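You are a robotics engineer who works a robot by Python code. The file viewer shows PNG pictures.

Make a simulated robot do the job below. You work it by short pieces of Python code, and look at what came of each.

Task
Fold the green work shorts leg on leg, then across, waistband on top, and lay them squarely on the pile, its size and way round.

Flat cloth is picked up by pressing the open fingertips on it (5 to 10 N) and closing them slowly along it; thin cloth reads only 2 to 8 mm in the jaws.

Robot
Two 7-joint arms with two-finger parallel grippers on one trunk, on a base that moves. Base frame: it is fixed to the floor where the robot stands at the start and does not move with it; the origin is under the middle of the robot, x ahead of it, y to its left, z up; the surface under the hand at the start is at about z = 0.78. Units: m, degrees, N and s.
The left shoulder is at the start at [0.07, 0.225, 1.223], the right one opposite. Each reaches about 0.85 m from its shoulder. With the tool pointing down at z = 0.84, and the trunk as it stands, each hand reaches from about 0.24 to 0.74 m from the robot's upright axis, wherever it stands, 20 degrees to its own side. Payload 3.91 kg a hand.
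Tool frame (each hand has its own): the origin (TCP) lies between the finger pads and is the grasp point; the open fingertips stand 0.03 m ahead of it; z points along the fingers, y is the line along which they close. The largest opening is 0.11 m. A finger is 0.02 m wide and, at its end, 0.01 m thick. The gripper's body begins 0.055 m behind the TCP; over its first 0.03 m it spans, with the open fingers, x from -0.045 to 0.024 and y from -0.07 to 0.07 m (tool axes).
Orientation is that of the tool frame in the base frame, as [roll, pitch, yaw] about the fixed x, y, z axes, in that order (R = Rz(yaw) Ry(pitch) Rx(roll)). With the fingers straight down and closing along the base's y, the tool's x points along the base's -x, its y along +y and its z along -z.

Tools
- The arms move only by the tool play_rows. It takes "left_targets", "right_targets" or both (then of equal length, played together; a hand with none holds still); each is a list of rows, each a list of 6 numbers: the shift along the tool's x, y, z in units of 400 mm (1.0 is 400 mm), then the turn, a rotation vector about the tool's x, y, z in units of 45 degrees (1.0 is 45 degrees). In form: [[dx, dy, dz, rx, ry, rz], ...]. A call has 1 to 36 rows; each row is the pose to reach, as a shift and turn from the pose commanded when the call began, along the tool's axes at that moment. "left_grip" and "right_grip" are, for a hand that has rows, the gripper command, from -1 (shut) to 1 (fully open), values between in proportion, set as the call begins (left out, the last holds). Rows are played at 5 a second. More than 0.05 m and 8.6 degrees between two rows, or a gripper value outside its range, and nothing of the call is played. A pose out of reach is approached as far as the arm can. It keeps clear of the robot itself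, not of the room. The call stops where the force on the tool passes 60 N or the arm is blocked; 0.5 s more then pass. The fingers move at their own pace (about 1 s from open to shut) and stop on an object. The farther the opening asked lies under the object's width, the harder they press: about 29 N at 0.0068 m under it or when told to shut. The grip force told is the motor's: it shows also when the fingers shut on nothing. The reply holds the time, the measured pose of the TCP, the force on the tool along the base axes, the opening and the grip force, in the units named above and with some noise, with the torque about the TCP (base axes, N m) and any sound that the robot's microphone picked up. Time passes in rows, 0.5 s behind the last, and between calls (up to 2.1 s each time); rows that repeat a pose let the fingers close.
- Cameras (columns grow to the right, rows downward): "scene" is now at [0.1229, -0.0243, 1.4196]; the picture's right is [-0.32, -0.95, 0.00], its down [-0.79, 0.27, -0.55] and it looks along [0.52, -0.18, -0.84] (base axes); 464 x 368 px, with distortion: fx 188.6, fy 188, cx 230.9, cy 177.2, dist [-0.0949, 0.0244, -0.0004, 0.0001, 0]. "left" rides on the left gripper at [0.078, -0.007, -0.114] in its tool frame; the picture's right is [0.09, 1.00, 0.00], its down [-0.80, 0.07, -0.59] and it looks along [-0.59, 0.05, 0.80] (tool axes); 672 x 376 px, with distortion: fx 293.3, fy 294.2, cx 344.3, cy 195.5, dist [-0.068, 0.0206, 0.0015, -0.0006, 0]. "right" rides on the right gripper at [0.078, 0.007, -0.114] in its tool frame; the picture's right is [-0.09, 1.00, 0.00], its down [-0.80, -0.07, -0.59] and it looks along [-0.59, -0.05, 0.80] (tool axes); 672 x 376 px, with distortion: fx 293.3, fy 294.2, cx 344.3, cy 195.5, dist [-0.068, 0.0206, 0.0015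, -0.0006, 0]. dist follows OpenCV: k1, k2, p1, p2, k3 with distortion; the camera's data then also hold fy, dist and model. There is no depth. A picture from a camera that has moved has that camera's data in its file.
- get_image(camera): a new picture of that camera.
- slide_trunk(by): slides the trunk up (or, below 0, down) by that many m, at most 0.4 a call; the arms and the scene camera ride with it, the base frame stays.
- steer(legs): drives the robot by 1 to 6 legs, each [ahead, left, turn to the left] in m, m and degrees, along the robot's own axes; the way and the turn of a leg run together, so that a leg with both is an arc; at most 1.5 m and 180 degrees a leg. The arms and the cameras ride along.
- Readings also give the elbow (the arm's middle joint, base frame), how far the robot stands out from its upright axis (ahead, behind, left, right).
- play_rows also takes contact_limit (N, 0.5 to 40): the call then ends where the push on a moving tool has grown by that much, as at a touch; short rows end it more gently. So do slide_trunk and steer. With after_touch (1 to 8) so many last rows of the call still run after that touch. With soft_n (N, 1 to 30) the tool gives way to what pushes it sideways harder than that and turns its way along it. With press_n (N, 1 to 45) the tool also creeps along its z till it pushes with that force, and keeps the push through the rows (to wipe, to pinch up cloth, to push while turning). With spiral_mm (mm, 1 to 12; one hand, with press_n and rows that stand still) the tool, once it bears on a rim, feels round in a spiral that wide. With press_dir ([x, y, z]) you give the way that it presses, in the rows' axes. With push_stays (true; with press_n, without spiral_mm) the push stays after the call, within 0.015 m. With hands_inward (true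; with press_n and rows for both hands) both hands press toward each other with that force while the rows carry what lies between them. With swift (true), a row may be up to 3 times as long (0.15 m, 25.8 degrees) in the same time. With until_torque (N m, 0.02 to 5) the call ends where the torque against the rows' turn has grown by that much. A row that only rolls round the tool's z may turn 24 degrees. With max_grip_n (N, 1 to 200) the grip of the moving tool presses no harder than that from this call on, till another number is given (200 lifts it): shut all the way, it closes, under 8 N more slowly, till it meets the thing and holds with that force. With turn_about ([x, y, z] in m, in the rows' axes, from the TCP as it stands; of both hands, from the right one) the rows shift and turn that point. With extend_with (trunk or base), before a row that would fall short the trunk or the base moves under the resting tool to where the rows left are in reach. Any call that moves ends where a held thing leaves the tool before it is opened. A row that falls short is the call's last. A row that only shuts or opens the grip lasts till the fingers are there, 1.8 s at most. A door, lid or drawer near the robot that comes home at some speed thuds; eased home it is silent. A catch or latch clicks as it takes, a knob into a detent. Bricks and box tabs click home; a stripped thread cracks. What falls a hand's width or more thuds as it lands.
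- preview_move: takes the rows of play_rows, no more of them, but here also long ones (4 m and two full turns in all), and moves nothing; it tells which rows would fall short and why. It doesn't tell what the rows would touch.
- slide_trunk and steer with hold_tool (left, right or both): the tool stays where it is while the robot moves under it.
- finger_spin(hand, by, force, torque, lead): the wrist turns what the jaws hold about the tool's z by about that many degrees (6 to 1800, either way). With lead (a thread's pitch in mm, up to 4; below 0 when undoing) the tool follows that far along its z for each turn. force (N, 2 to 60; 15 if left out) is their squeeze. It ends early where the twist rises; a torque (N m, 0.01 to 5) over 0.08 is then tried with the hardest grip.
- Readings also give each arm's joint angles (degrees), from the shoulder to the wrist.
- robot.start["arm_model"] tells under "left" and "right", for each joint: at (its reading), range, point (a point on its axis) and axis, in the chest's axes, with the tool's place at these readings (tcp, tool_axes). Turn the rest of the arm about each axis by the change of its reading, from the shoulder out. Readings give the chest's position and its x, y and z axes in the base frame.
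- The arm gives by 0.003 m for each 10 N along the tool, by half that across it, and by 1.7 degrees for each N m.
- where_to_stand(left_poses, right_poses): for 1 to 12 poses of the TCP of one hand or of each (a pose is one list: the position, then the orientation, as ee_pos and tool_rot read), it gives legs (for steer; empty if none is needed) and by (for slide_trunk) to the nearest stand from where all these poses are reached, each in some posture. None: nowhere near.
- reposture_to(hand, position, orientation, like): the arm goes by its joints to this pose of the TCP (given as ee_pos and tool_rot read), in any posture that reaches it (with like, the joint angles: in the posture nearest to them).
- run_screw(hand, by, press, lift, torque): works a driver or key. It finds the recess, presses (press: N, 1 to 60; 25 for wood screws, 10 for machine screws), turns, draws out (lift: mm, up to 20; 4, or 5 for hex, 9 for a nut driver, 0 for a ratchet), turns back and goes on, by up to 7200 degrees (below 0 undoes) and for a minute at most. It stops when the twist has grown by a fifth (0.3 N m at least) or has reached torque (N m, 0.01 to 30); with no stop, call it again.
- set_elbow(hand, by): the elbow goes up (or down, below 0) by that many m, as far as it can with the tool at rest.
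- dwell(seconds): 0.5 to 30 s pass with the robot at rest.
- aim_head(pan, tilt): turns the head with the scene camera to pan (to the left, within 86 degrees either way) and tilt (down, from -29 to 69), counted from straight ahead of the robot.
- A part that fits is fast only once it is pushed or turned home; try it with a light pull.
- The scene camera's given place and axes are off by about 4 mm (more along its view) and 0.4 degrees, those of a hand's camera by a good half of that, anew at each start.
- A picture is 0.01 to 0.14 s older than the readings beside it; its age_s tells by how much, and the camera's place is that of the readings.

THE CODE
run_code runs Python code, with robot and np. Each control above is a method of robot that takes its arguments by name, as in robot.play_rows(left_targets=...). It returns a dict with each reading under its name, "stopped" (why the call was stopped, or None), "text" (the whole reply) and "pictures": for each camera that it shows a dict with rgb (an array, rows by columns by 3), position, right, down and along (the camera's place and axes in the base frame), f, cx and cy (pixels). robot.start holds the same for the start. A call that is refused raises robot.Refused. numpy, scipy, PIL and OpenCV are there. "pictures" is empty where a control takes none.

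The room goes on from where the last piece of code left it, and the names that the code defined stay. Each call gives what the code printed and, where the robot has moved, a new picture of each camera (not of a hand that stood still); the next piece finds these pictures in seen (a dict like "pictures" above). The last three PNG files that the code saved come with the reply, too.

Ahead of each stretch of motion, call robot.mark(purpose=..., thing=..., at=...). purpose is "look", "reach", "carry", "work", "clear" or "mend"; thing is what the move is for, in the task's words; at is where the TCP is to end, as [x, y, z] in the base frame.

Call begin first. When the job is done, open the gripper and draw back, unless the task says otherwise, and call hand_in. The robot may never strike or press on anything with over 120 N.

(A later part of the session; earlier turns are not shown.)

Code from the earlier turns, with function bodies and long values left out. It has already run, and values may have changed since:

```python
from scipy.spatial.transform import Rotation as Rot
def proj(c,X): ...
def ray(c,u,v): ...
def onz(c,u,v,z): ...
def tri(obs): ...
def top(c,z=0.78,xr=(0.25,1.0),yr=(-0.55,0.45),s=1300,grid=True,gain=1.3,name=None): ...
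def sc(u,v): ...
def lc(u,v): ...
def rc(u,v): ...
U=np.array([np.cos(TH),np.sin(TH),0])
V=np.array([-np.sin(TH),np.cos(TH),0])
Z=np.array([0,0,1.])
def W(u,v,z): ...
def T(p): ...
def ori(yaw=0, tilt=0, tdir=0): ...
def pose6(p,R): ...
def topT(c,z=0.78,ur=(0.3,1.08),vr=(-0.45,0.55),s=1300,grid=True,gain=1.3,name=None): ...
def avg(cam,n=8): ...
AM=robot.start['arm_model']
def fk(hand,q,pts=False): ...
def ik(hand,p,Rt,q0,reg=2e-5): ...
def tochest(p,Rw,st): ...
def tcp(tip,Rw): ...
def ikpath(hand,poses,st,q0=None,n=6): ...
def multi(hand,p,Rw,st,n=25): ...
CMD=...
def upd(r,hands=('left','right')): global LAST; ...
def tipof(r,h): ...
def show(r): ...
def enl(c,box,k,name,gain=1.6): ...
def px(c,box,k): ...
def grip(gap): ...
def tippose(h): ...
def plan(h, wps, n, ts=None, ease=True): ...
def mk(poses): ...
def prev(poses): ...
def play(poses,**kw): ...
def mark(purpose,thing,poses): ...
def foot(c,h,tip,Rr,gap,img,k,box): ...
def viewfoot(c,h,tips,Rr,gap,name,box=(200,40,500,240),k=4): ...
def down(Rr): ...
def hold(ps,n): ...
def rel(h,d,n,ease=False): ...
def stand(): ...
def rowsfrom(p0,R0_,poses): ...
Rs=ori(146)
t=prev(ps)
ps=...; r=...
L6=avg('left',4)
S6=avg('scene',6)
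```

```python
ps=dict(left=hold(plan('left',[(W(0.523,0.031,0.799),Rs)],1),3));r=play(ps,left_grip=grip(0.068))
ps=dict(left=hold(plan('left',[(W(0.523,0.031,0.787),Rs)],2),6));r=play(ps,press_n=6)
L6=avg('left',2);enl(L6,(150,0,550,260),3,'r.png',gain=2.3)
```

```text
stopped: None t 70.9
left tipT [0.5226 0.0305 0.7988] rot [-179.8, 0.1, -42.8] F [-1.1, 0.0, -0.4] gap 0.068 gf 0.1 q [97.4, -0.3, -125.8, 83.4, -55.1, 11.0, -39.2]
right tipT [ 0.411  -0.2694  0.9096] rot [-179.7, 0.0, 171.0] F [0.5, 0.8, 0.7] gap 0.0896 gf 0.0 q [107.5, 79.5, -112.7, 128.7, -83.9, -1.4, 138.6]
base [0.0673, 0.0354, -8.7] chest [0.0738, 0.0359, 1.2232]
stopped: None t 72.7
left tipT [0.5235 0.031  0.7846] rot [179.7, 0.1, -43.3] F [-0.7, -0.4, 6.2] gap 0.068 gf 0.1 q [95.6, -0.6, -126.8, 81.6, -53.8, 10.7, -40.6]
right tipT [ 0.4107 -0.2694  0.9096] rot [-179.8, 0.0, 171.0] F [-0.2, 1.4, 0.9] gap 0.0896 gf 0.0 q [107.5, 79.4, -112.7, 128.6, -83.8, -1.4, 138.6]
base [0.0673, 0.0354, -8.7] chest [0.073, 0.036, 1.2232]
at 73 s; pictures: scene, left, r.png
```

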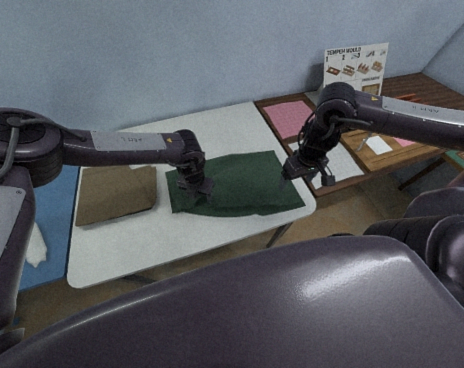

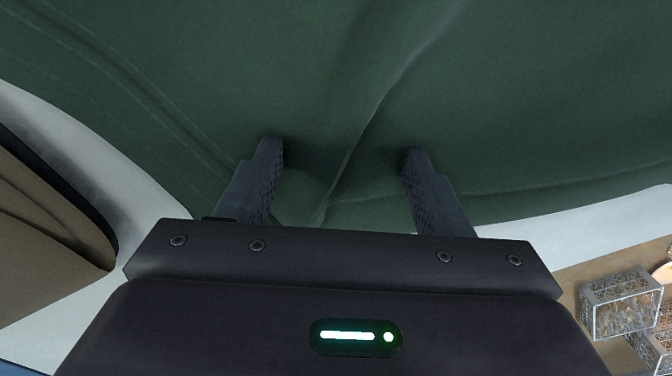

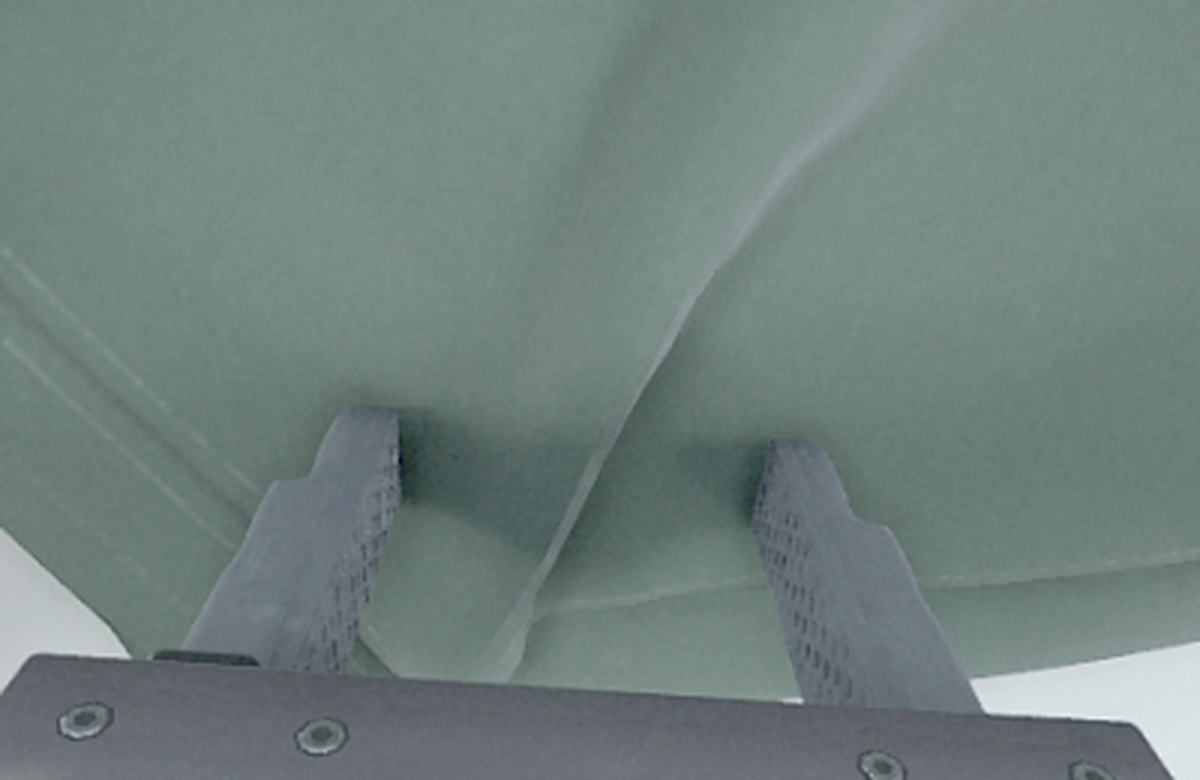

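```python
ps=dict(left=hold(rel('left',-0.004*U,4),2));r=play(ps,left_grip=1)
L6=avg('left',4);enl(L6,(150,0,550,260),3,'l.png',gain=2.3)
S6=avg('scene',6);topT(S6,z=0.79,ur=(0.3,0.8),vr=(-0.45,0.3),s=1700,name='s.png',gain=2.0)
```

```text
stopped: None t 74.0
left tipT [0.5202 0.0302 0.7847] rot [180.0, 0.0, -43.4] F [1.9, -1.4, 5.0] gap 0.1096 gf 0.0 q [95.7, -0.6, -126.7, 82.4, -54.0, 10.0, -40.1]
right tipT [ 0.4109 -0.2695  0.9096] rot [-179.7, 0.0, 171.0] F [-0.2, 1.3, 1.0] gap 0.0896 gf 0.0 q [107.5, 79.5, -112.7, 128.7, -83.9, -1.4, 138.7]
base [0.0674, 0.0354, -8.7] chest [0.0735, 0.0358, 1.2232]
at 74 s; pictures: scene, left, l.png, s.png
```

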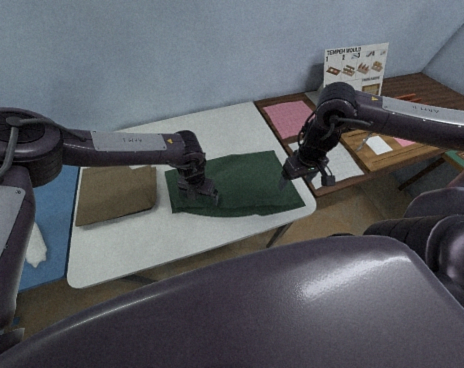

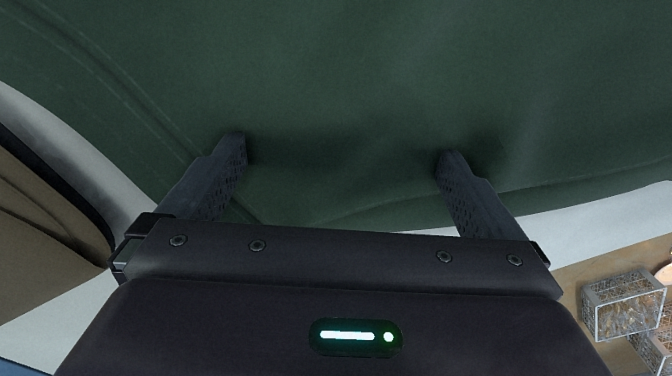

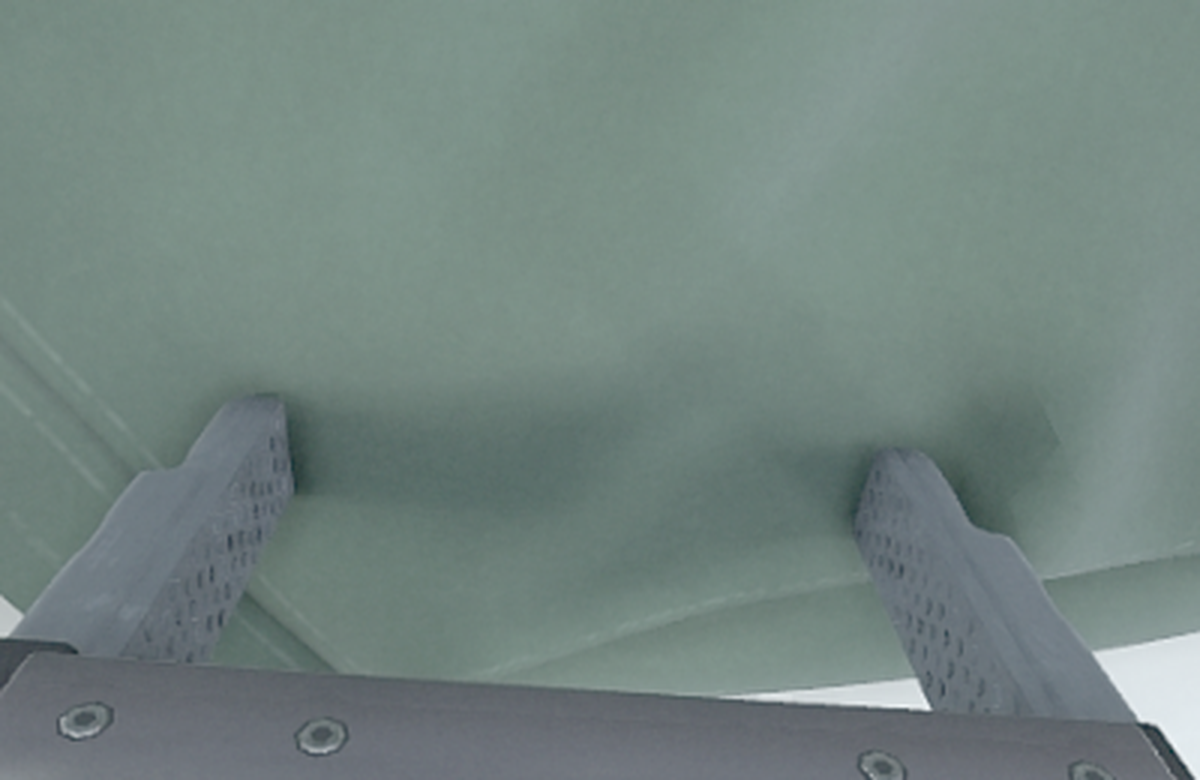

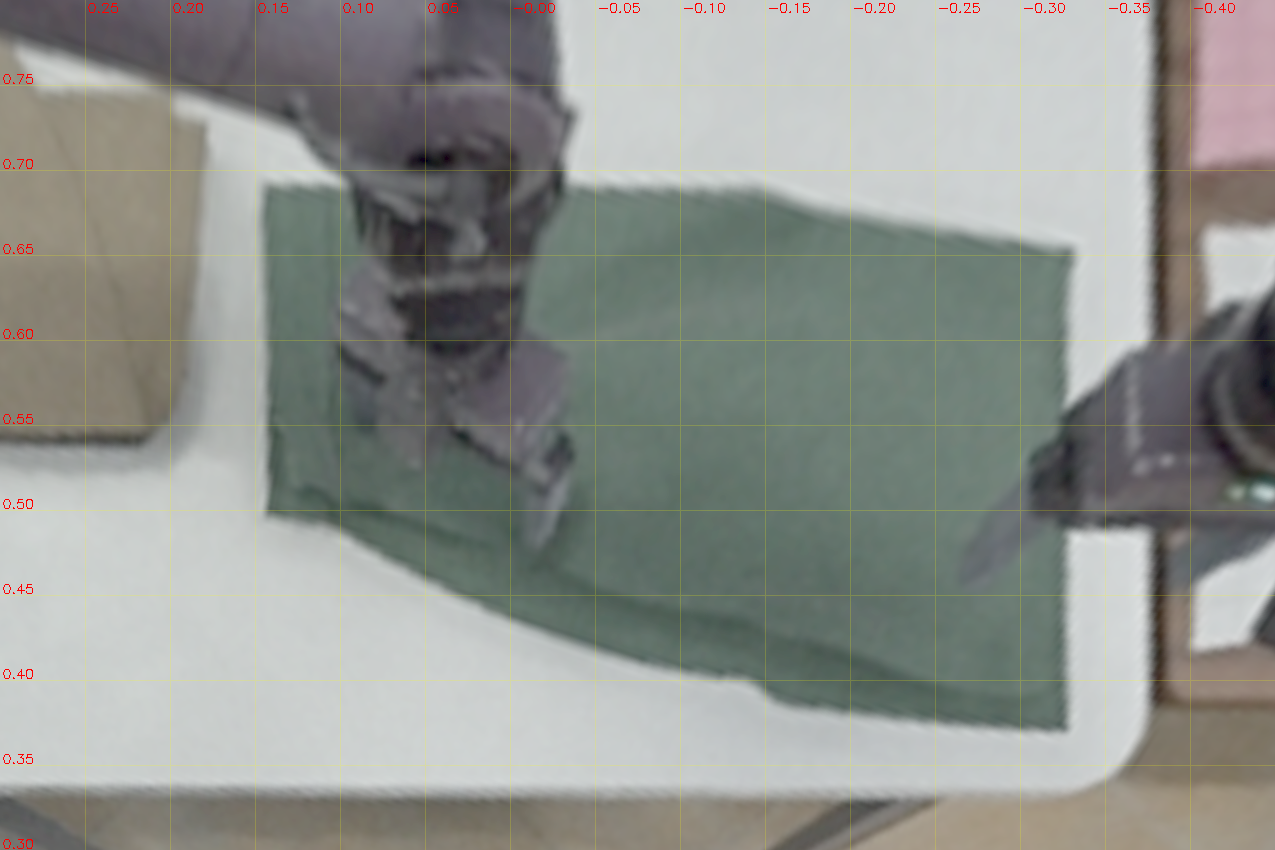

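```python
def rotu(a): return Rot.from_rotvec(U*np.radians(a))   # +a leans the fingers toward +v
RL0=ori(180);RR0=ori(0,15)
print(rotu(30).apply([0,0,-1])@V)
lo,hi=np.array(AM['left']['range']).T
def best(hand,tip,Rw,st,seeds):
    pc,Rc=tochest(tcp(tip,Rw),Rw,st);o=[]
    for s in seeds:
        q,e=ik(hand,pc,Rc,np.array(s,float));o.append((round(e,3),-round(float(np.min(np.minimum(q-lo,hi-q)))),q.round(0).tolist()))
    return sorted(o)[0]
SL=[[100,0,-125,70,-55,15,-20],[85,10,-100,70,-70,0,-10],[110,20,-120,70,-60,40,-30]];SR=[[85,50,-110,80,-55,-5,125],[100,20,-120,80,-60,10,140],[70,40,-90,90,-70,-10,140]]
for st in [(0.10,0.03,-25,0),(0.10,0.03,-35,0),(0.12,0.06,-35,0)]:
    print(st,'start',best('left',W(0.665,0.11,0.785),RL0,st,SL),best('right',W(0.527,0.11,0.785),RR0,st,SR))
    for a in (30,45):
        s2_=(st[0]-0.01,st[1]-0.27,st[2],0)
        print('   end',a,best('left',W(0.665,-0.345,0.815),rotu(a)*RL0,s2_,SL),best('right',W(0.527,-0.345,0.815),rotu(a)*RR0,s2_,SR))
```

```text
0.5
(0.1, 0.03, -25, 0) start (np.float64(0.0), -18, [84.0, 53.0, -109.0, 89.0, -66.0, -3.0, -29.0]) (np.float64(0.0), -2, [25.0, -21.0, -61.0, 68.0, -40.0, -85.0, 79.0])
   end 30 (np.float64(0.018), -2, [86.0, -14.0, -145.0, 32.0, -82.0, 33.0, -22.0]) (np.float64(0.0), -40, [74.0, 24.0, -100.0, 94.0, -42.0, -4.0, 132.0])
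   end 45 (np.float64(0.061), -2, [87.0, -15.0, -145.0, 39.0, -82.0, 27.0, -17.0]) (np.float64(0.0), -45, [68.0, 30.0, -98.0, 91.0, -33.0, 10.0, 127.0])
(0.1, 0.03, -35, 0) start (np.float64(0.0), -19, [82.0, 71.0, -109.0, 98.0, -65.0, -6.0, -29.0]) (np.float64(0.022), -2, [19.0, -21.0, -73.0, 72.0, -11.0, -82.0, 51.0])
   end 30 (np.float64(0.0), -2, [89.0, -1.0, -145.0, 43.0, -82.0, 33.0, -16.0]) (np.float64(0.0), -33, [74.0, 10.0, -100.0, 84.0, -45.0, 0.0, 128.0])
   end 45 (np.float64(0.046), -2, [90.0, -2.0, -145.0, 49.0, -82.0, 28.0, -12.0]) (np.float64(0.0), -38, [68.0, 15.0, -98.0, 80.0, -38.0, 14.0, 123.0])
(0.12, 0.06, -35, 0) start (np.float64(0.0), -18, [82.0, 67.0, -108.0, 101.0, -66.0, -7.0, -23.0]) (np.float64(0.0), -2, [19.0, -21.0, -67.0, 73.0, -28.0, -86.0, 63.0])
   end 30 (np.float64(0.004), -2, [89.0, -6.0, -145.0, 42.0, -82.0, 35.0, -13.0]) (np.float64(0.0), -39, [74.0, 17.0, -101.0, 89.0, -45.0, 1.0, 127.0])
   end 45 (np.float64(0.05), -2, [90.0, -6.0, -145.0, 48.0, -82.0, 30.0, -9.0]) (np.float64(0.0), -44, [69.0, 21.0, -99.0, 85.0, -38.0, 15.0, 122.0])
at 74 s; pictures: none, as the robot has not moved
```

```python
import itertools,time
def fkfast(hand):
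    m=AM[hand];A=[np.array(a)/np.linalg.norm(a) for a in m['axis']];Pp=[np.array(p) for p in m['point']]
    K=[np.array([[0,-a[2],a[1]],[a[2],0,-a[0]],[-a[1],a[0],0]]) for a in A];K2=[k@k for k in K];at=np.array(m['at']);tc=np.array(m['tcp']);TA=np.array(m['tool_axes']).T
    def f(q):
        d=np.radians(q-at);Rm=np.eye(3);t=np.zeros(3);ps=[];ax=[]
        for i in range(7):
            ps.append(Rm@Pp[i]+t);ax.append(Rm@A[i])
            Ri=np.eye(3)+np.sin(d[i])*K[i]+(1-np.cos(d[i]))*K2[i]
            t=t+Rm@(Pp[i]-Ri@Pp[i]);Rm=Rm@Ri
        return Rm@tc+t,Rm@TA,np.array(ps),np.array(ax)
    return f
FK={h:fkfast(h) for h in('left','right')}
def ik2(hand,pc,Rc,q):
    q=np.array(q,float);mid=(lo+hi)/2;half=(hi-lo)/2
    for it in range(60):
        p,Rm,ps,ax=FK[hand](q);E=Rc@Rm.T
        e=np.r_[pc-p,0.2*0.5*np.array([E[2,1]-E[1,2],E[0,2]-E[2,0],E[1,0]-E[0,1]])]
        J=np.vstack([np.cross(ax,p-ps).T,0.2*ax.T]);Jp=J.T@np.linalg.inv(J@J.T+1e-4*np.eye(6))
        g=-((q-mid)/half)**7*(0.15 if it<50 else 0)
        dq=Jp@e+(np.eye(7)-Jp@J)@g;dq*=min(1,0.3/np.abs(dq).max()) if np.abs(dq).max()>0 else 1
        q=np.clip(q+np.degrees(dq),lo,hi)
    return q,np.linalg.norm(e)
def marg(hand,tip,Rw,st,seed=None):
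    pc,Rc=tochest(tcp(tip,Rw),Rw,st);q,e=ik2(hand,pc,Rc,seed if seed is not None else (SL[0] if hand=='left' else SR[0]))
    m=np.minimum(q-lo,hi-q);m[3]=min(m[3],q[3]-25)
    return (m.min() if e<2e-3 else -1000*e),q
t0=time.time();res=[]
RL0=ori(180,8);RR0=ori(0,20)
for bu,bv,hd,dz in itertools.product((0.10,0.15),(0.04,0.10,0.16),(0,-12,-24),(0,-0.1)):
    s1=(bu,bv,hd,dz);s2_=(bu,bv-0.30,hd,dz)
    ms=[marg('left',W(0.665,0.11,0.785),RL0,s1)[0],marg('right',W(0.527,0.11,0.785),RR0,s1)[0],
        marg('left',W(0.665,-0.35,0.81),rotu(12)*RL0,s2_)[0],marg('right',W(0.527,-0.35,0.81),rotu(12)*RR0,s2_)[0],marg('left',W(0.665,-0.42,0.80),RL0,s2_)[0]]
    res.append((min(ms),s1,np.round(ms),round(np.hypot(0.392-bu,-0.327-bv+0.3),3)))
for x in sorted(res,key=lambda x:-x[0])[:12]: print(x)
print(time.time()-t0)
```

```text
(np.float64(8.434679411028696), (0.1, 0.1, -24, 0), array([19.,  8.,  8., 25., 15.]), np.float64(0.318))
(np.float64(6.219394609296884), (0.15, 0.16, -24, 0), array([18.,  7.,  6., 29.,  7.]), np.float64(0.306))
(np.float64(5.997503031637251), (0.1, 0.1, -24, -0.1), array([13.,  6.,  8., 18., 13.]), np.float64(0.318))
(np.float64(4.6899221511270035), (0.1, 0.04, -24, 0), array([20.,  5., 11., 21., 16.]), np.float64(0.3))
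(np.float64(3.876677162199485), (0.15, 0.1, -24, 0), array([18.,  4., 10., 24., 15.]), np.float64(0.273))
(np.float64(3.7673542912722127), (0.1, 0.16, -24, -0.1), array([14.,  9.,  5., 20.,  4.]), np.float64(0.347))
(np.float64(3.12557864645278), (0.1, 0.04, -12, 0), array([20.,  3.,  8., 21., 12.]), np.float64(0.3))
(np.float64(3.0919867465406554), (0.15, 0.04, -24, 0), array([19.,  3., 11., 19., 16.]), np.float64(0.251))
(np.float64(1.1619828347027301), (0.15, 0.1, -12, 0), array([18.,  2.,  3., 24.,  1.]), np.float64(0.273))
(np.float64(0.0), (0.15, 0.04, -12, 0), array([19.,  0., 10., 19., 15.]), np.float64(0.251))
(np.float64(-2.0497839698961484), (0.15, 0.16, -24, -0.1), array([14., -2.,  8., 20., 11.]), np.float64(0.306))
(np.float64(-8.399486011792005), (0.15, 0.04, -24, -0.1), array([11., -8., 11., 12., 15.]), np.float64(0.251))
1.229236125946045
at 74 s; pictures: none, as the robot has not moved
```

```python
def legto(bu,bv,hd):
    a=stand();d=np.array([bu-a[0],bv-a[1]]);th=np.radians(hd-a[2]);m=np.radians(a[2])+th/2
    k=1 if abs(th)<1e-6 else (th/2)/np.sin(th/2)
    return [float(k*(d[0]*np.cos(m)+d[1]*np.sin(m))),float(k*(-d[0]*np.sin(m)+d[1]*np.cos(m))),float(np.degrees(th))]
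def ridden(p,bu,bv,hd):
    a=stand();return W(bu,bv,0)+Rot.from_euler('z',hd-a[2],degrees=True).apply(p-W(a[0],a[1],0))
ps=dict(left=plan('left',[(W(0.52,0.035,0.83),ori(152)),(W(0.55,0.22,0.92),ori(200,4))],12,ts=[0.22,1]))
t=prev(ps)
if 'short' not in t:
    mark('reach','waistband of the green work shorts',ps)
    r=play(ps,left_grip=grip(0.052))
    tgt=(0.10,0.10,-24)
    robot.mark(purpose='reach',thing='waistband of the green work shorts',at=[float(x) for x in ridden(CMD['left'][0],*tgt)])
    r=robot.steer(legs=[legto(*tgt)]);upd(r);show(r);print(stand())
    S7=avg('scene',6);topT(S7,z=0.787,ur=(0.3,0.8),vr=(-0.45,0.3),s=1700,name='s.png',gain=2.0)
    L7=avg('left',4);enl(L7,(0,0,672,260),2,'l.png',gain=2.3)
```

```text
left max step 0.031 6.6
every row is in reach
stopped: None t 77.0
left tipT [0.5488 0.2216 0.9181] rot [178.3, -3.5, 11.2] F [0.6, -1.1, 0.2] gap 0.0516 gf 0.0 q [110.5, 38.3, -118.5, 105.2, -68.8, 7.9, -4.9]
right tipT [ 0.4111 -0.2693  0.9096] rot [-179.7, 0.0, 171.0] F [-0.4, 1.7, 0.6] gap 0.0896 gf 0.0 q [107.5, 79.7, -112.7, 128.6, -83.9, -1.3, 138.4]
base [0.0673, 0.0354, -8.7] chest [0.0739, 0.0372, 1.2227]
stopped: None t 78.7
left tipT [0.615  0.0611 0.9184] rot [178.4, -3.5, -13.3] F [0.0, 0.1, -0.1] gap 0.0516 gf 0.0 q [110.5, 38.3, -118.5, 105.3, -68.9, 7.9, -4.8]
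right tipT [ 0.2869 -0.3285  0.91  ] rot [-179.7, 0.1, 146.6] F [-0.2, -0.3, 0.6] gap 0.0896 gf 0.0 q [107.6, 79.7, -112.7, 128.7, -83.9, -1.3, 138.4]
base [0.1161, 0.0862, -33.2] chest [0.12, 0.0851, 1.2227]
(np.float64(0.10118596545662759), np.float64(0.10330077635047168), np.float64(-24.200000000000003), 0.0)
at 79 s; pictures: scene, right, left, s.png, l.png
```

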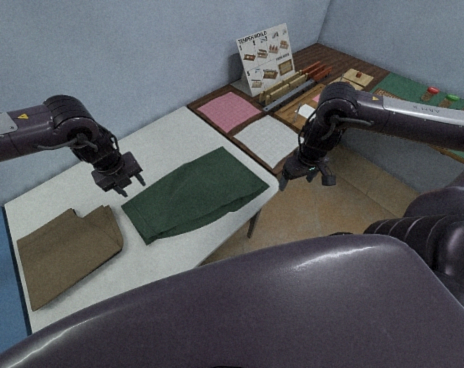

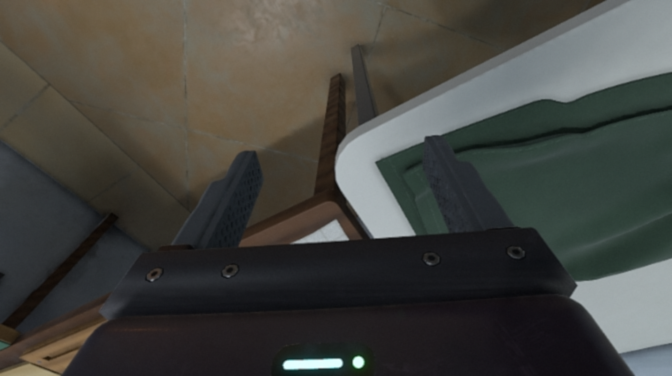

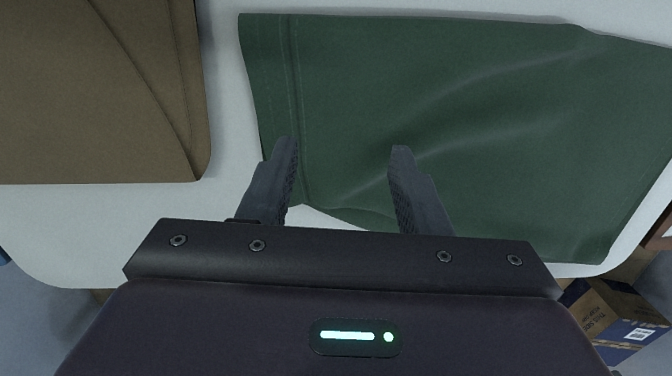

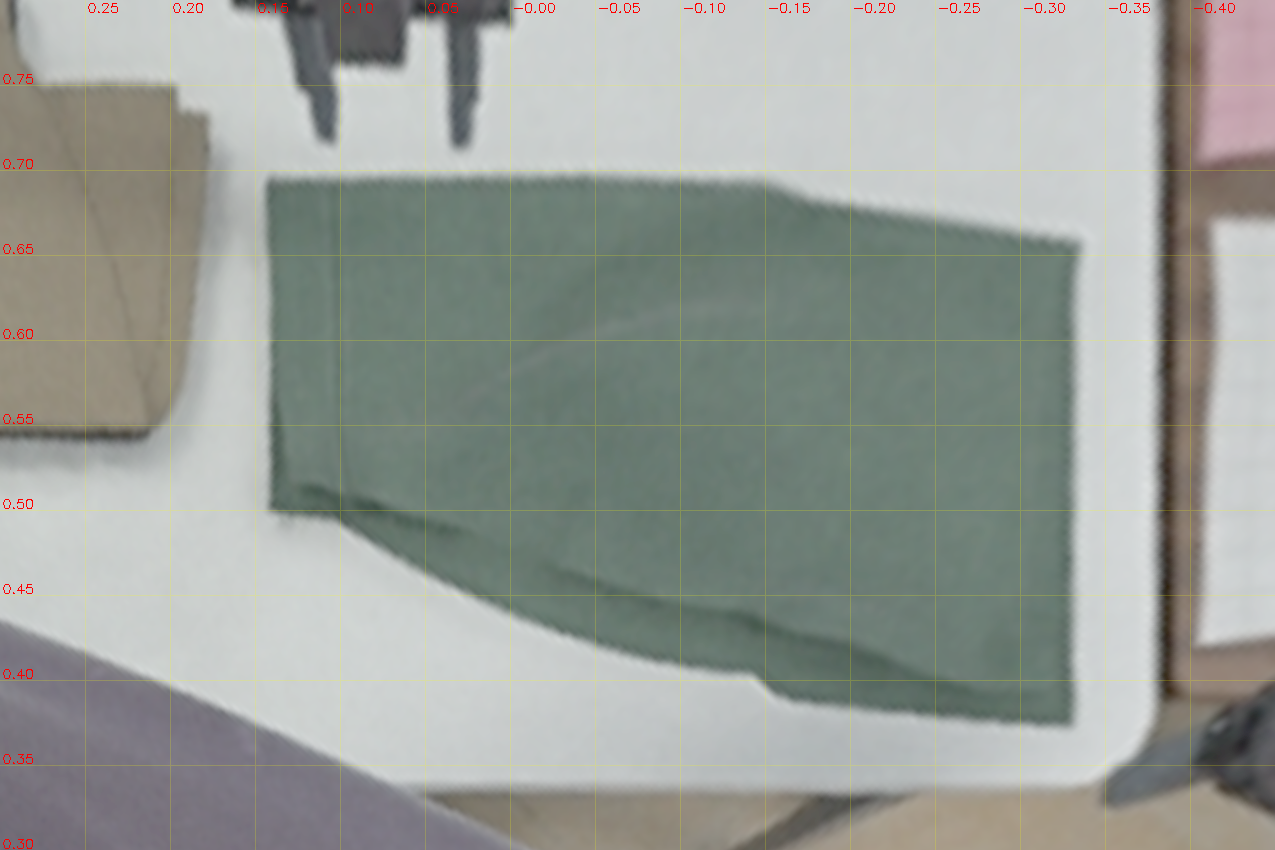

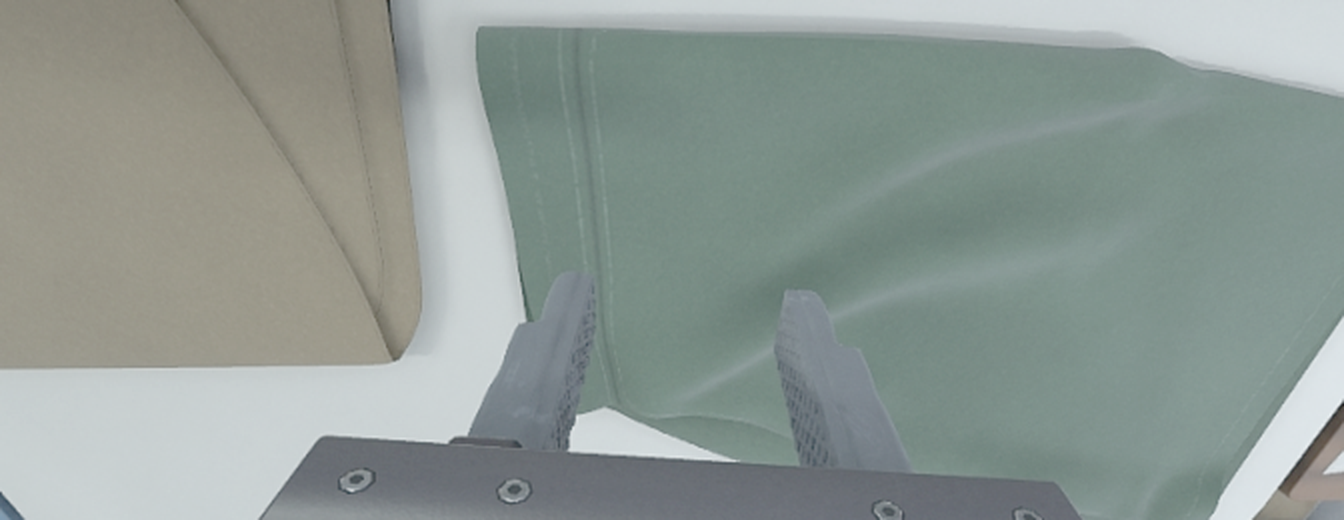

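```python
RL0=ori(180,5);RR0=ori(0,20)
ps=dict(left=plan('left',[(W(0.66,0.088,0.86),RL0),(W(0.665,0.092,0.82),RL0)],18,ts=[0.6,1]),
        right=plan('right',[(W(0.47,0.02,0.88),ori(-4,18)),(W(0.53,0.092,0.82),RR0)],18,ts=[0.7,1]))
t=prev(ps)
if 'short' not in t:
    mark('reach','waistband of the green work shorts',ps)
    r=play(ps,left_grip=grip(0.06),right_grip=grip(0.06))
    L7=avg('left',4);R7=avg('right',3)
    viewfoot(L7,'left',[W(0.665,0.092,0.79)],RL0,0.06,'l.png',box=(170,20,520,250))
    viewfoot(R7,'right',[W(0.53,0.092,0.79)],RR0,0.06,'r.png',box=(170,20,520,250))
```

```text
left max step 0.009 0.6
right max step 0.038 2.8
right hand would fall short: row 8, 9, 10, 11 (row 8: joint 5, 7 at its end (1 is at the shoulder); short by 0.029 m and 2.0 degrees; another posture of the arm reaches the last pose; with extend_with the robot looks for a place from which the rows are in reach)
at 79 s; pictures: scene
```

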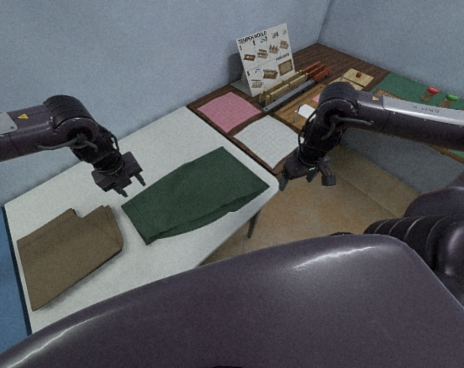

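```python
ps=dict(left=plan('left',[(W(0.66,0.088,0.86),RL0),(W(0.665,0.092,0.82),RL0)],18,ts=[0.6,1]),
        right=plan('right',[(W(0.42,-0.19,0.885),ori(0,14)),(W(0.50,0.03,0.85),ori(2,20)),(W(0.53,0.092,0.82),RR0)],18,ts=[0.38,0.8,1]))
t=prev(ps)
if 'short' not in t:
    mark('reach','waistband of the green work shorts',ps)
    r=play(ps,left_grip=grip(0.06),right_grip=grip(0.06))
    L7=avg('left',4);R7=avg('right',3)
    viewfoot(L7,'left',[W(0.665,0.092,0.79)],RL0,0.06,'l.png',box=(170,20,520,250))
    viewfoot(R7,'right',[W(0.53,0.092,0.79)],RR0,0.06,'r.png',box=(170,20,520,250))
```

```text
left max step 0.009 0.6
right max step 0.044 5.0
every row is in reach
stopped: None t 83.4
left tipT [0.6655 0.0912 0.8195] rot [179.8, -4.8, -9.0] F [-0.7, 0.7, -0.6] gap 0.0596 gf 0.0 q [99.1, 36.8, -124.1, 92.4, -60.0, 1.2, -10.7]
right tipT [0.5305 0.0913 0.8201] rot [-179.9, 20.0, 171.2] F [-0.5, 0.0, -0.5] gap 0.0596 gf 0.1 q [82.4, -10.7, -106.0, 86.7, -68.6, -26.0, 161.3]
base [0.1162, 0.0862, -33.2] chest [0.1226, 0.0866, 1.222]
at 83 s; pictures: scene, right, left, l.png, r.png
```

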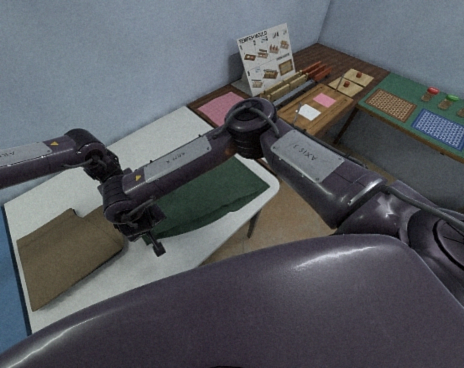

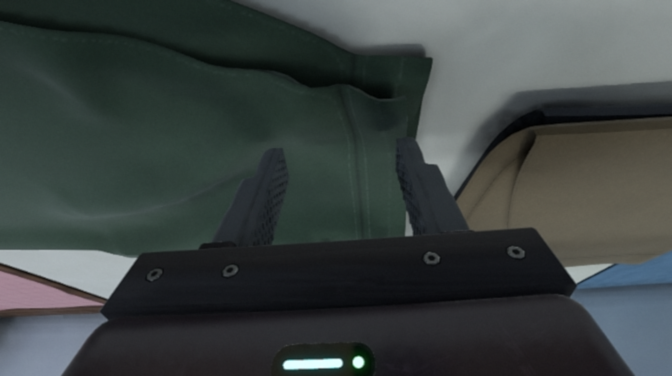

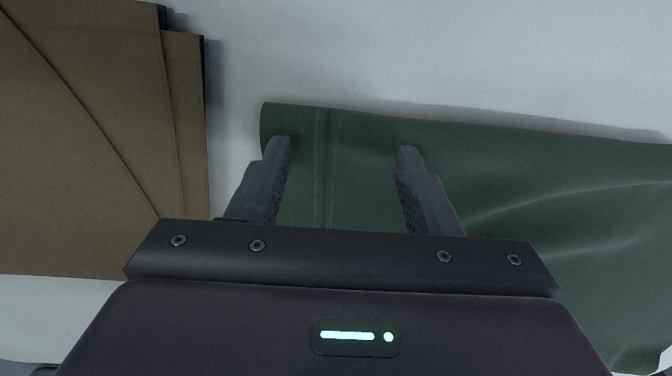

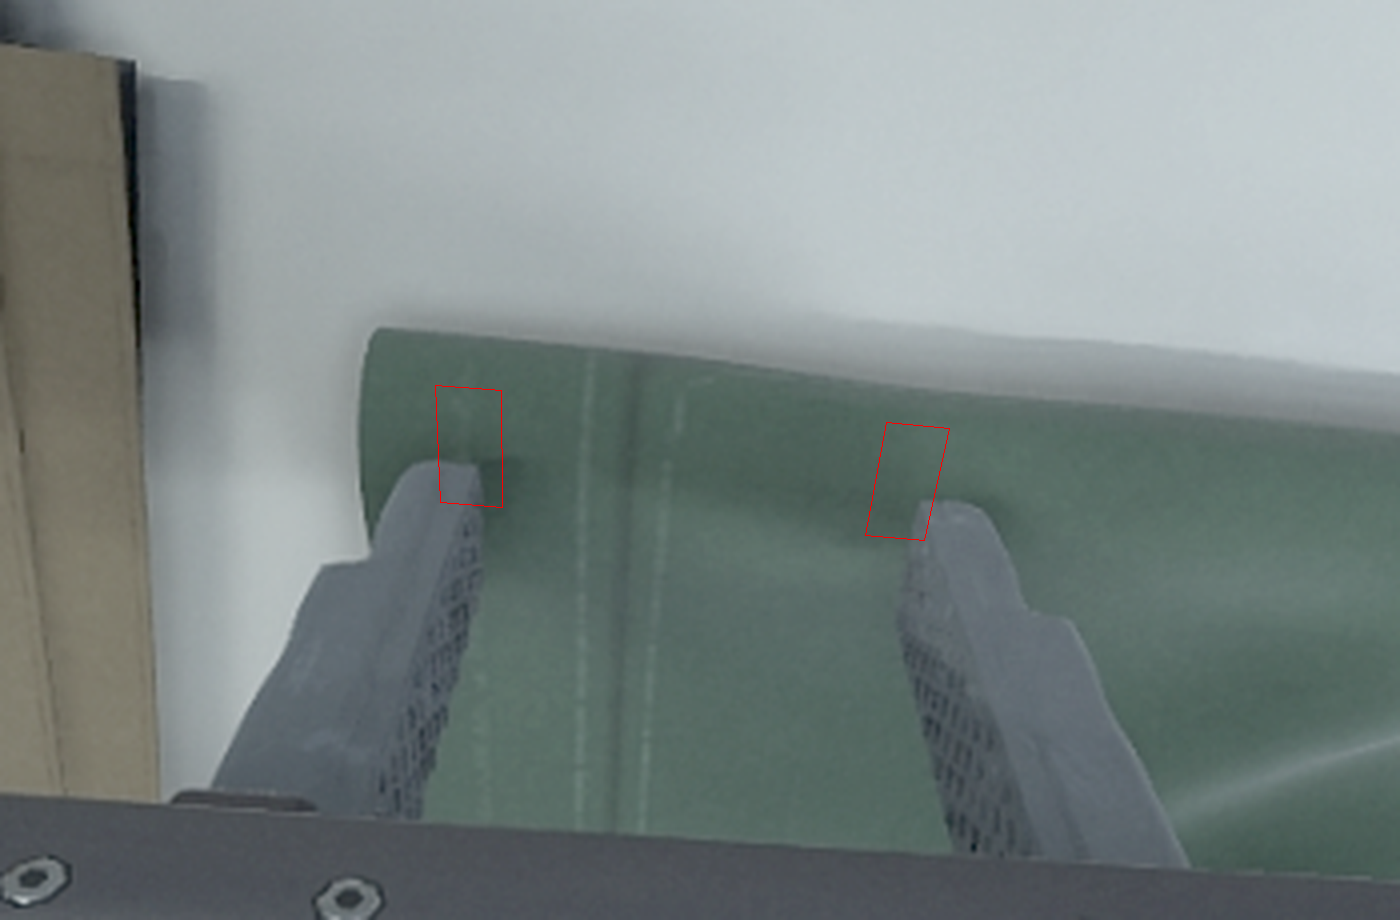

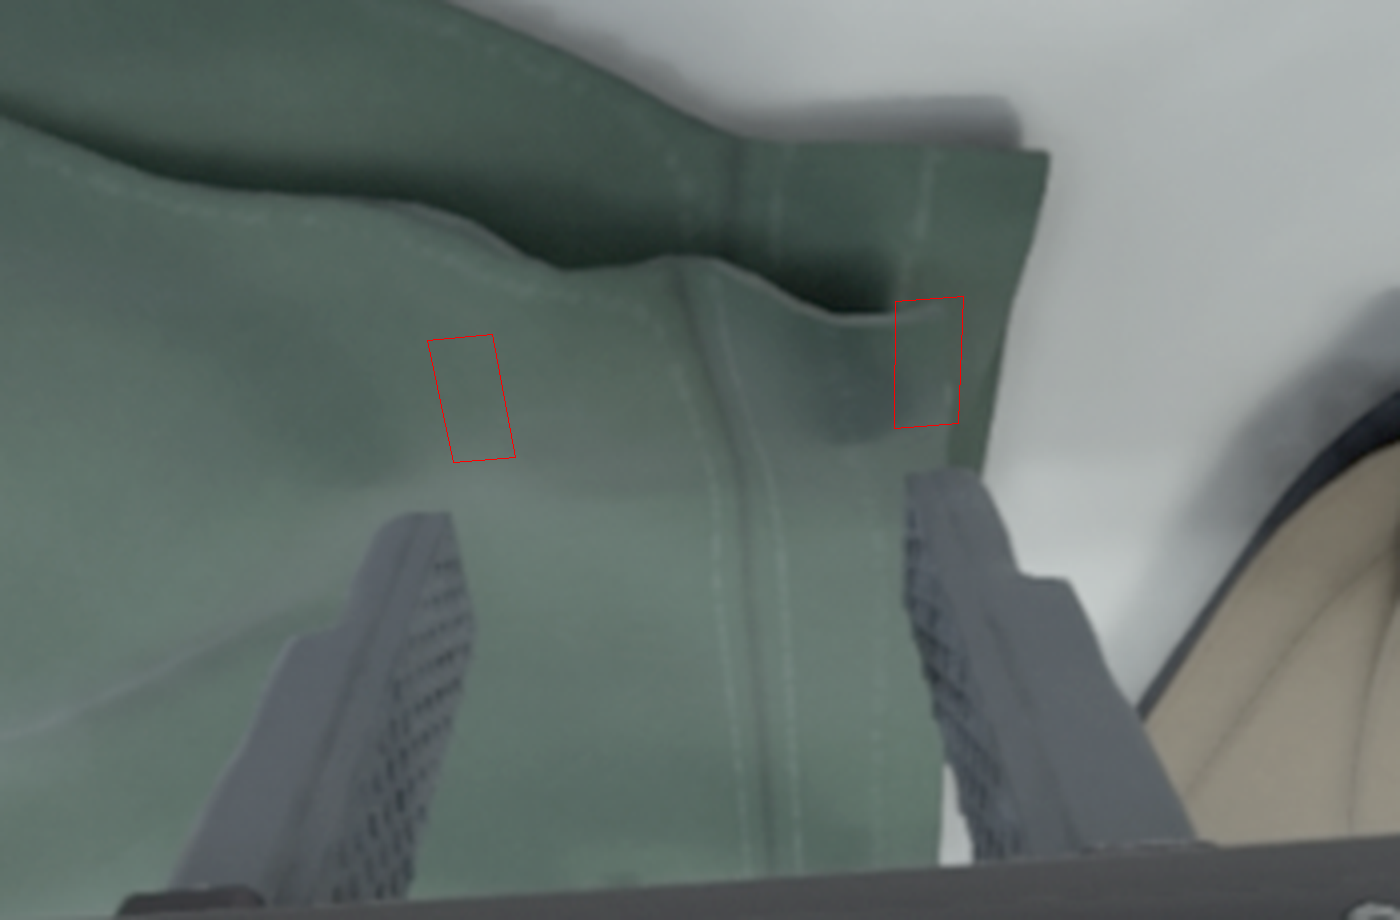

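```python
RR1=rotu(-2.5)*RR0
ps=dict(left=hold(plan('left',[(W(0.668,0.098,0.795),RL0)],4),7),right=hold(plan('right',[(W(0.531,0.102,0.795),RR1)],4),7))
mark('reach','waistband of the green work shorts',ps)
r=play(ps,press_n=9,press_dir=[0,0,1]);print(r['left_ft_torque'],r['right_ft_torque'],T(r['right_ft_torque']))
L7=avg('left',3);R7=avg('right',3);enl(L7,(170,20,520,250),4,'l.png',gain=2.2);enl(R7,(170,20,520,250),4,'r.png',gain=2.2)
```

```text
stopped: None t 85.9
left tipT [0.6686 0.0974 0.7848] rot [179.9, -5.1, -9.0] F [-1.7, 0.6, 10.0] gap 0.0596 gf 0.0 q [94.6, 36.0, -125.2, 88.6, -56.3, -0.6, -12.9]
right tipT [0.5346 0.1016 0.7882] rot [-177.8, 20.1, 171.4] F [-0.7, -2.2, 9.3] gap 0.0592 gf 0.1 q [78.5, -15.5, -109.3, 78.8, -66.9, -27.5, 159.0]
base [0.1162, 0.0862, -33.2] chest [0.1202, 0.0867, 1.2222]
[-0.15, 0.03, 0.03] [0.18, -0.22, 0.07] [ 0.21219948 -0.18913323  0.07      ]
at 86 s; pictures: scene, right, left, l.png, r.png
```

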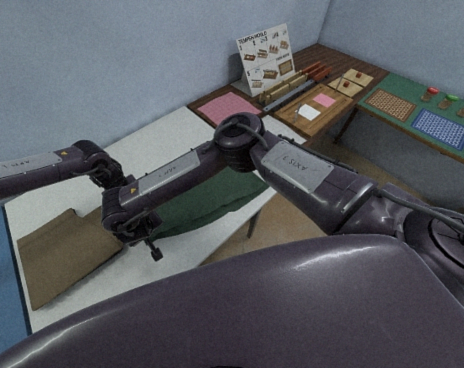

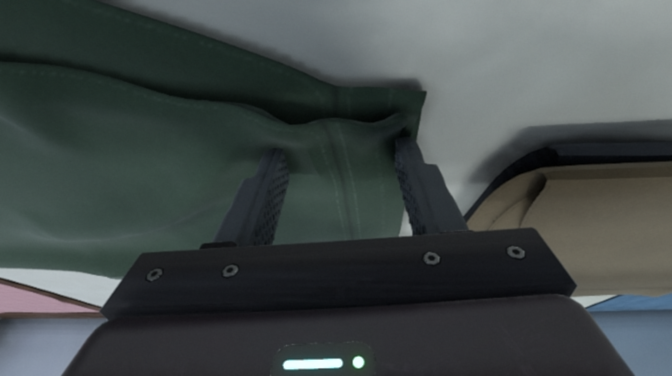

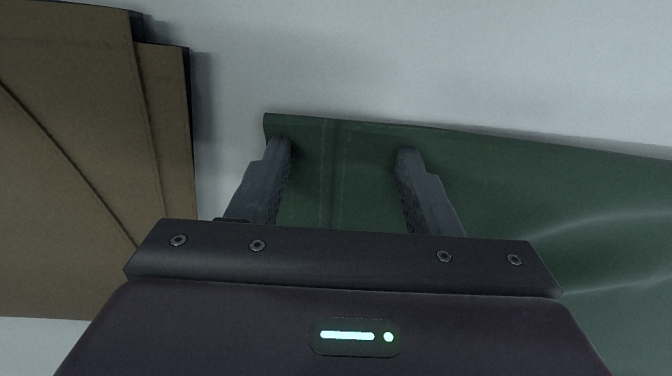

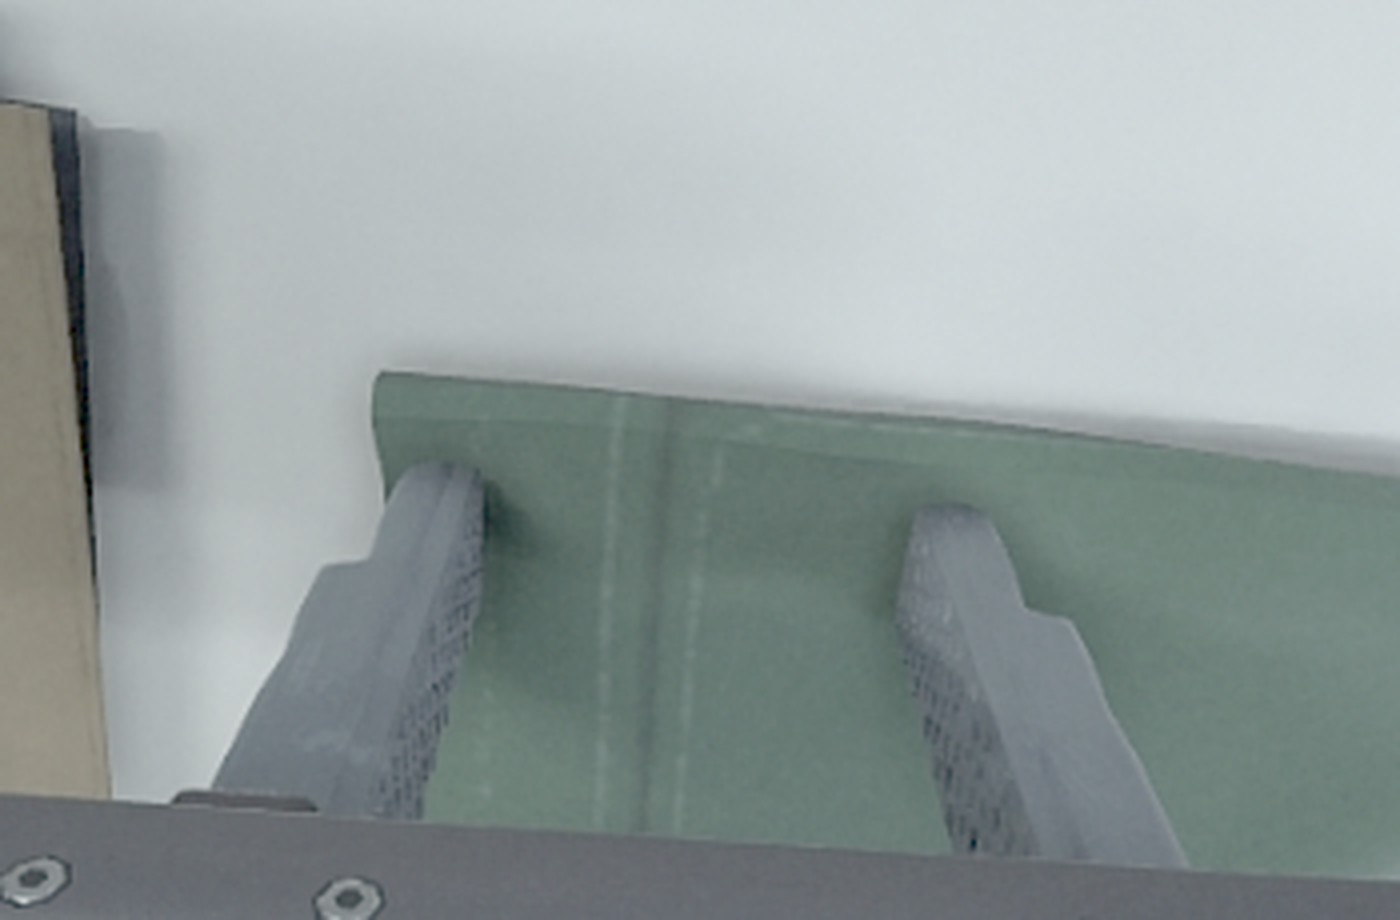

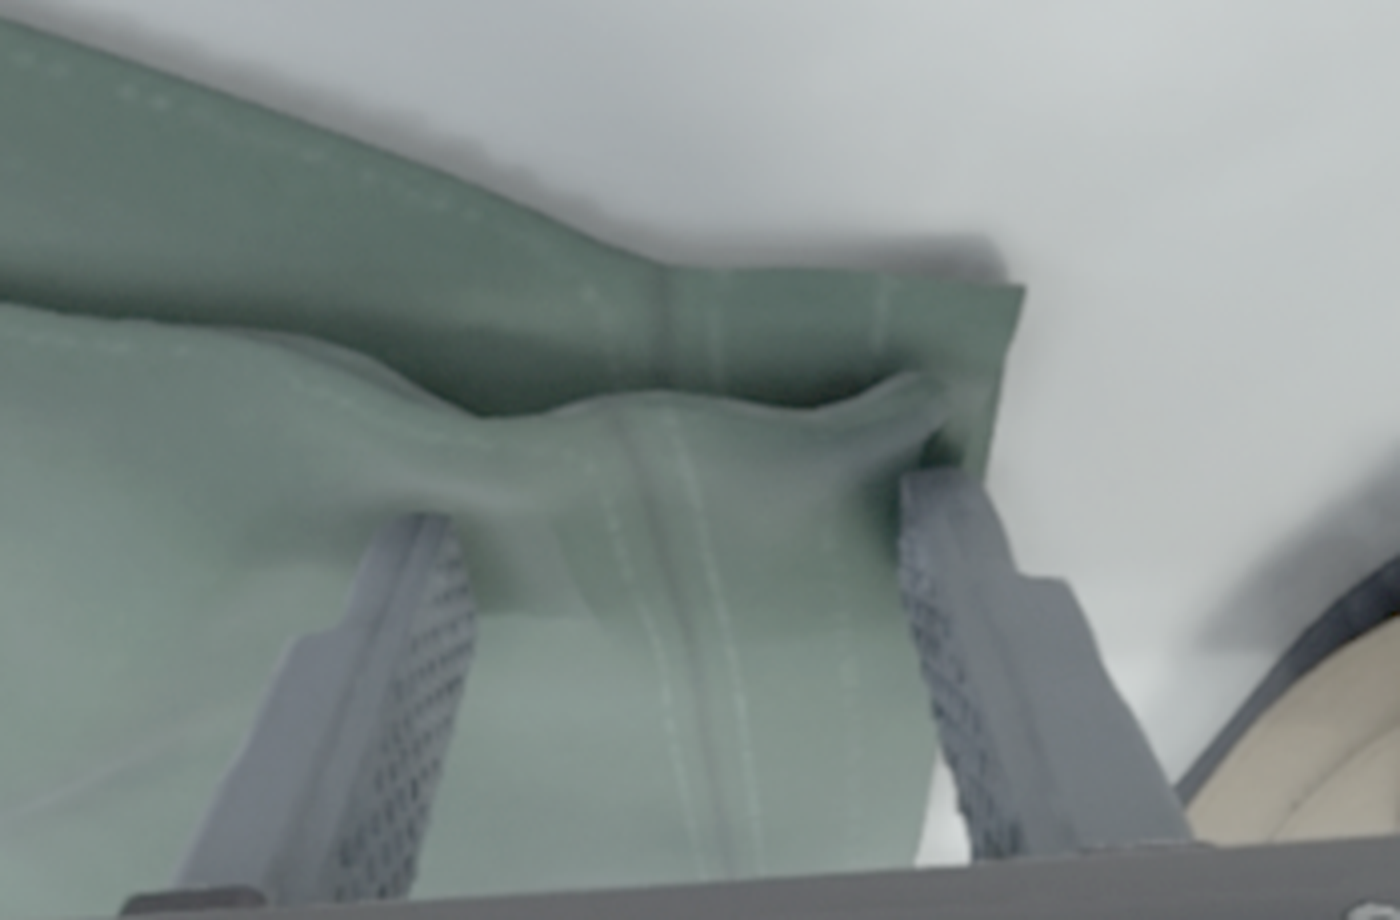

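```python
p,Rr=tippose('right')
ps=dict(left=hold(rel('left',-0.020*V,7),4),right=hold(plan('right',[(p-0.020*V,rotu(-2.5)*Rr)],7,ease=False),4))
mark('work','pinch the waistband of the green work shorts',ps)
r=play(ps,press_n=9,left_grip=-1,right_grip=-1,max_grip_n=7.5)
L7=avg('left',3);R7=avg('right',3);enl(L7,(170,20,520,250),4,'l.png',gain=2.2);enl(R7,(170,20,520,250),4,'r.png',gain=2.2)
```

```text
stopped: None t 89.2
left tipT [0.669  0.077  0.7851] rot [179.9, -5.3, -9.0] F [-2.0, -0.9, 9.0] gap 0.0244 gf 4.2 q [93.7, 32.6, -123.9, 86.2, -57.1, -0.3, -11.6]
right tipT [0.535  0.084  0.7884] rot [-174.9, 20.4, 172.3] F [1.4, 1.8, 8.6] gap 0.0204 gf 2.6 q [79.0, -14.7, -109.7, 79.6, -68.9, -28.5, 159.4]
base [0.1162, 0.0862, -33.2] chest [0.1207, 0.0875, 1.222]
at 89 s; pictures: scene, right, left, l.png, r.png
```

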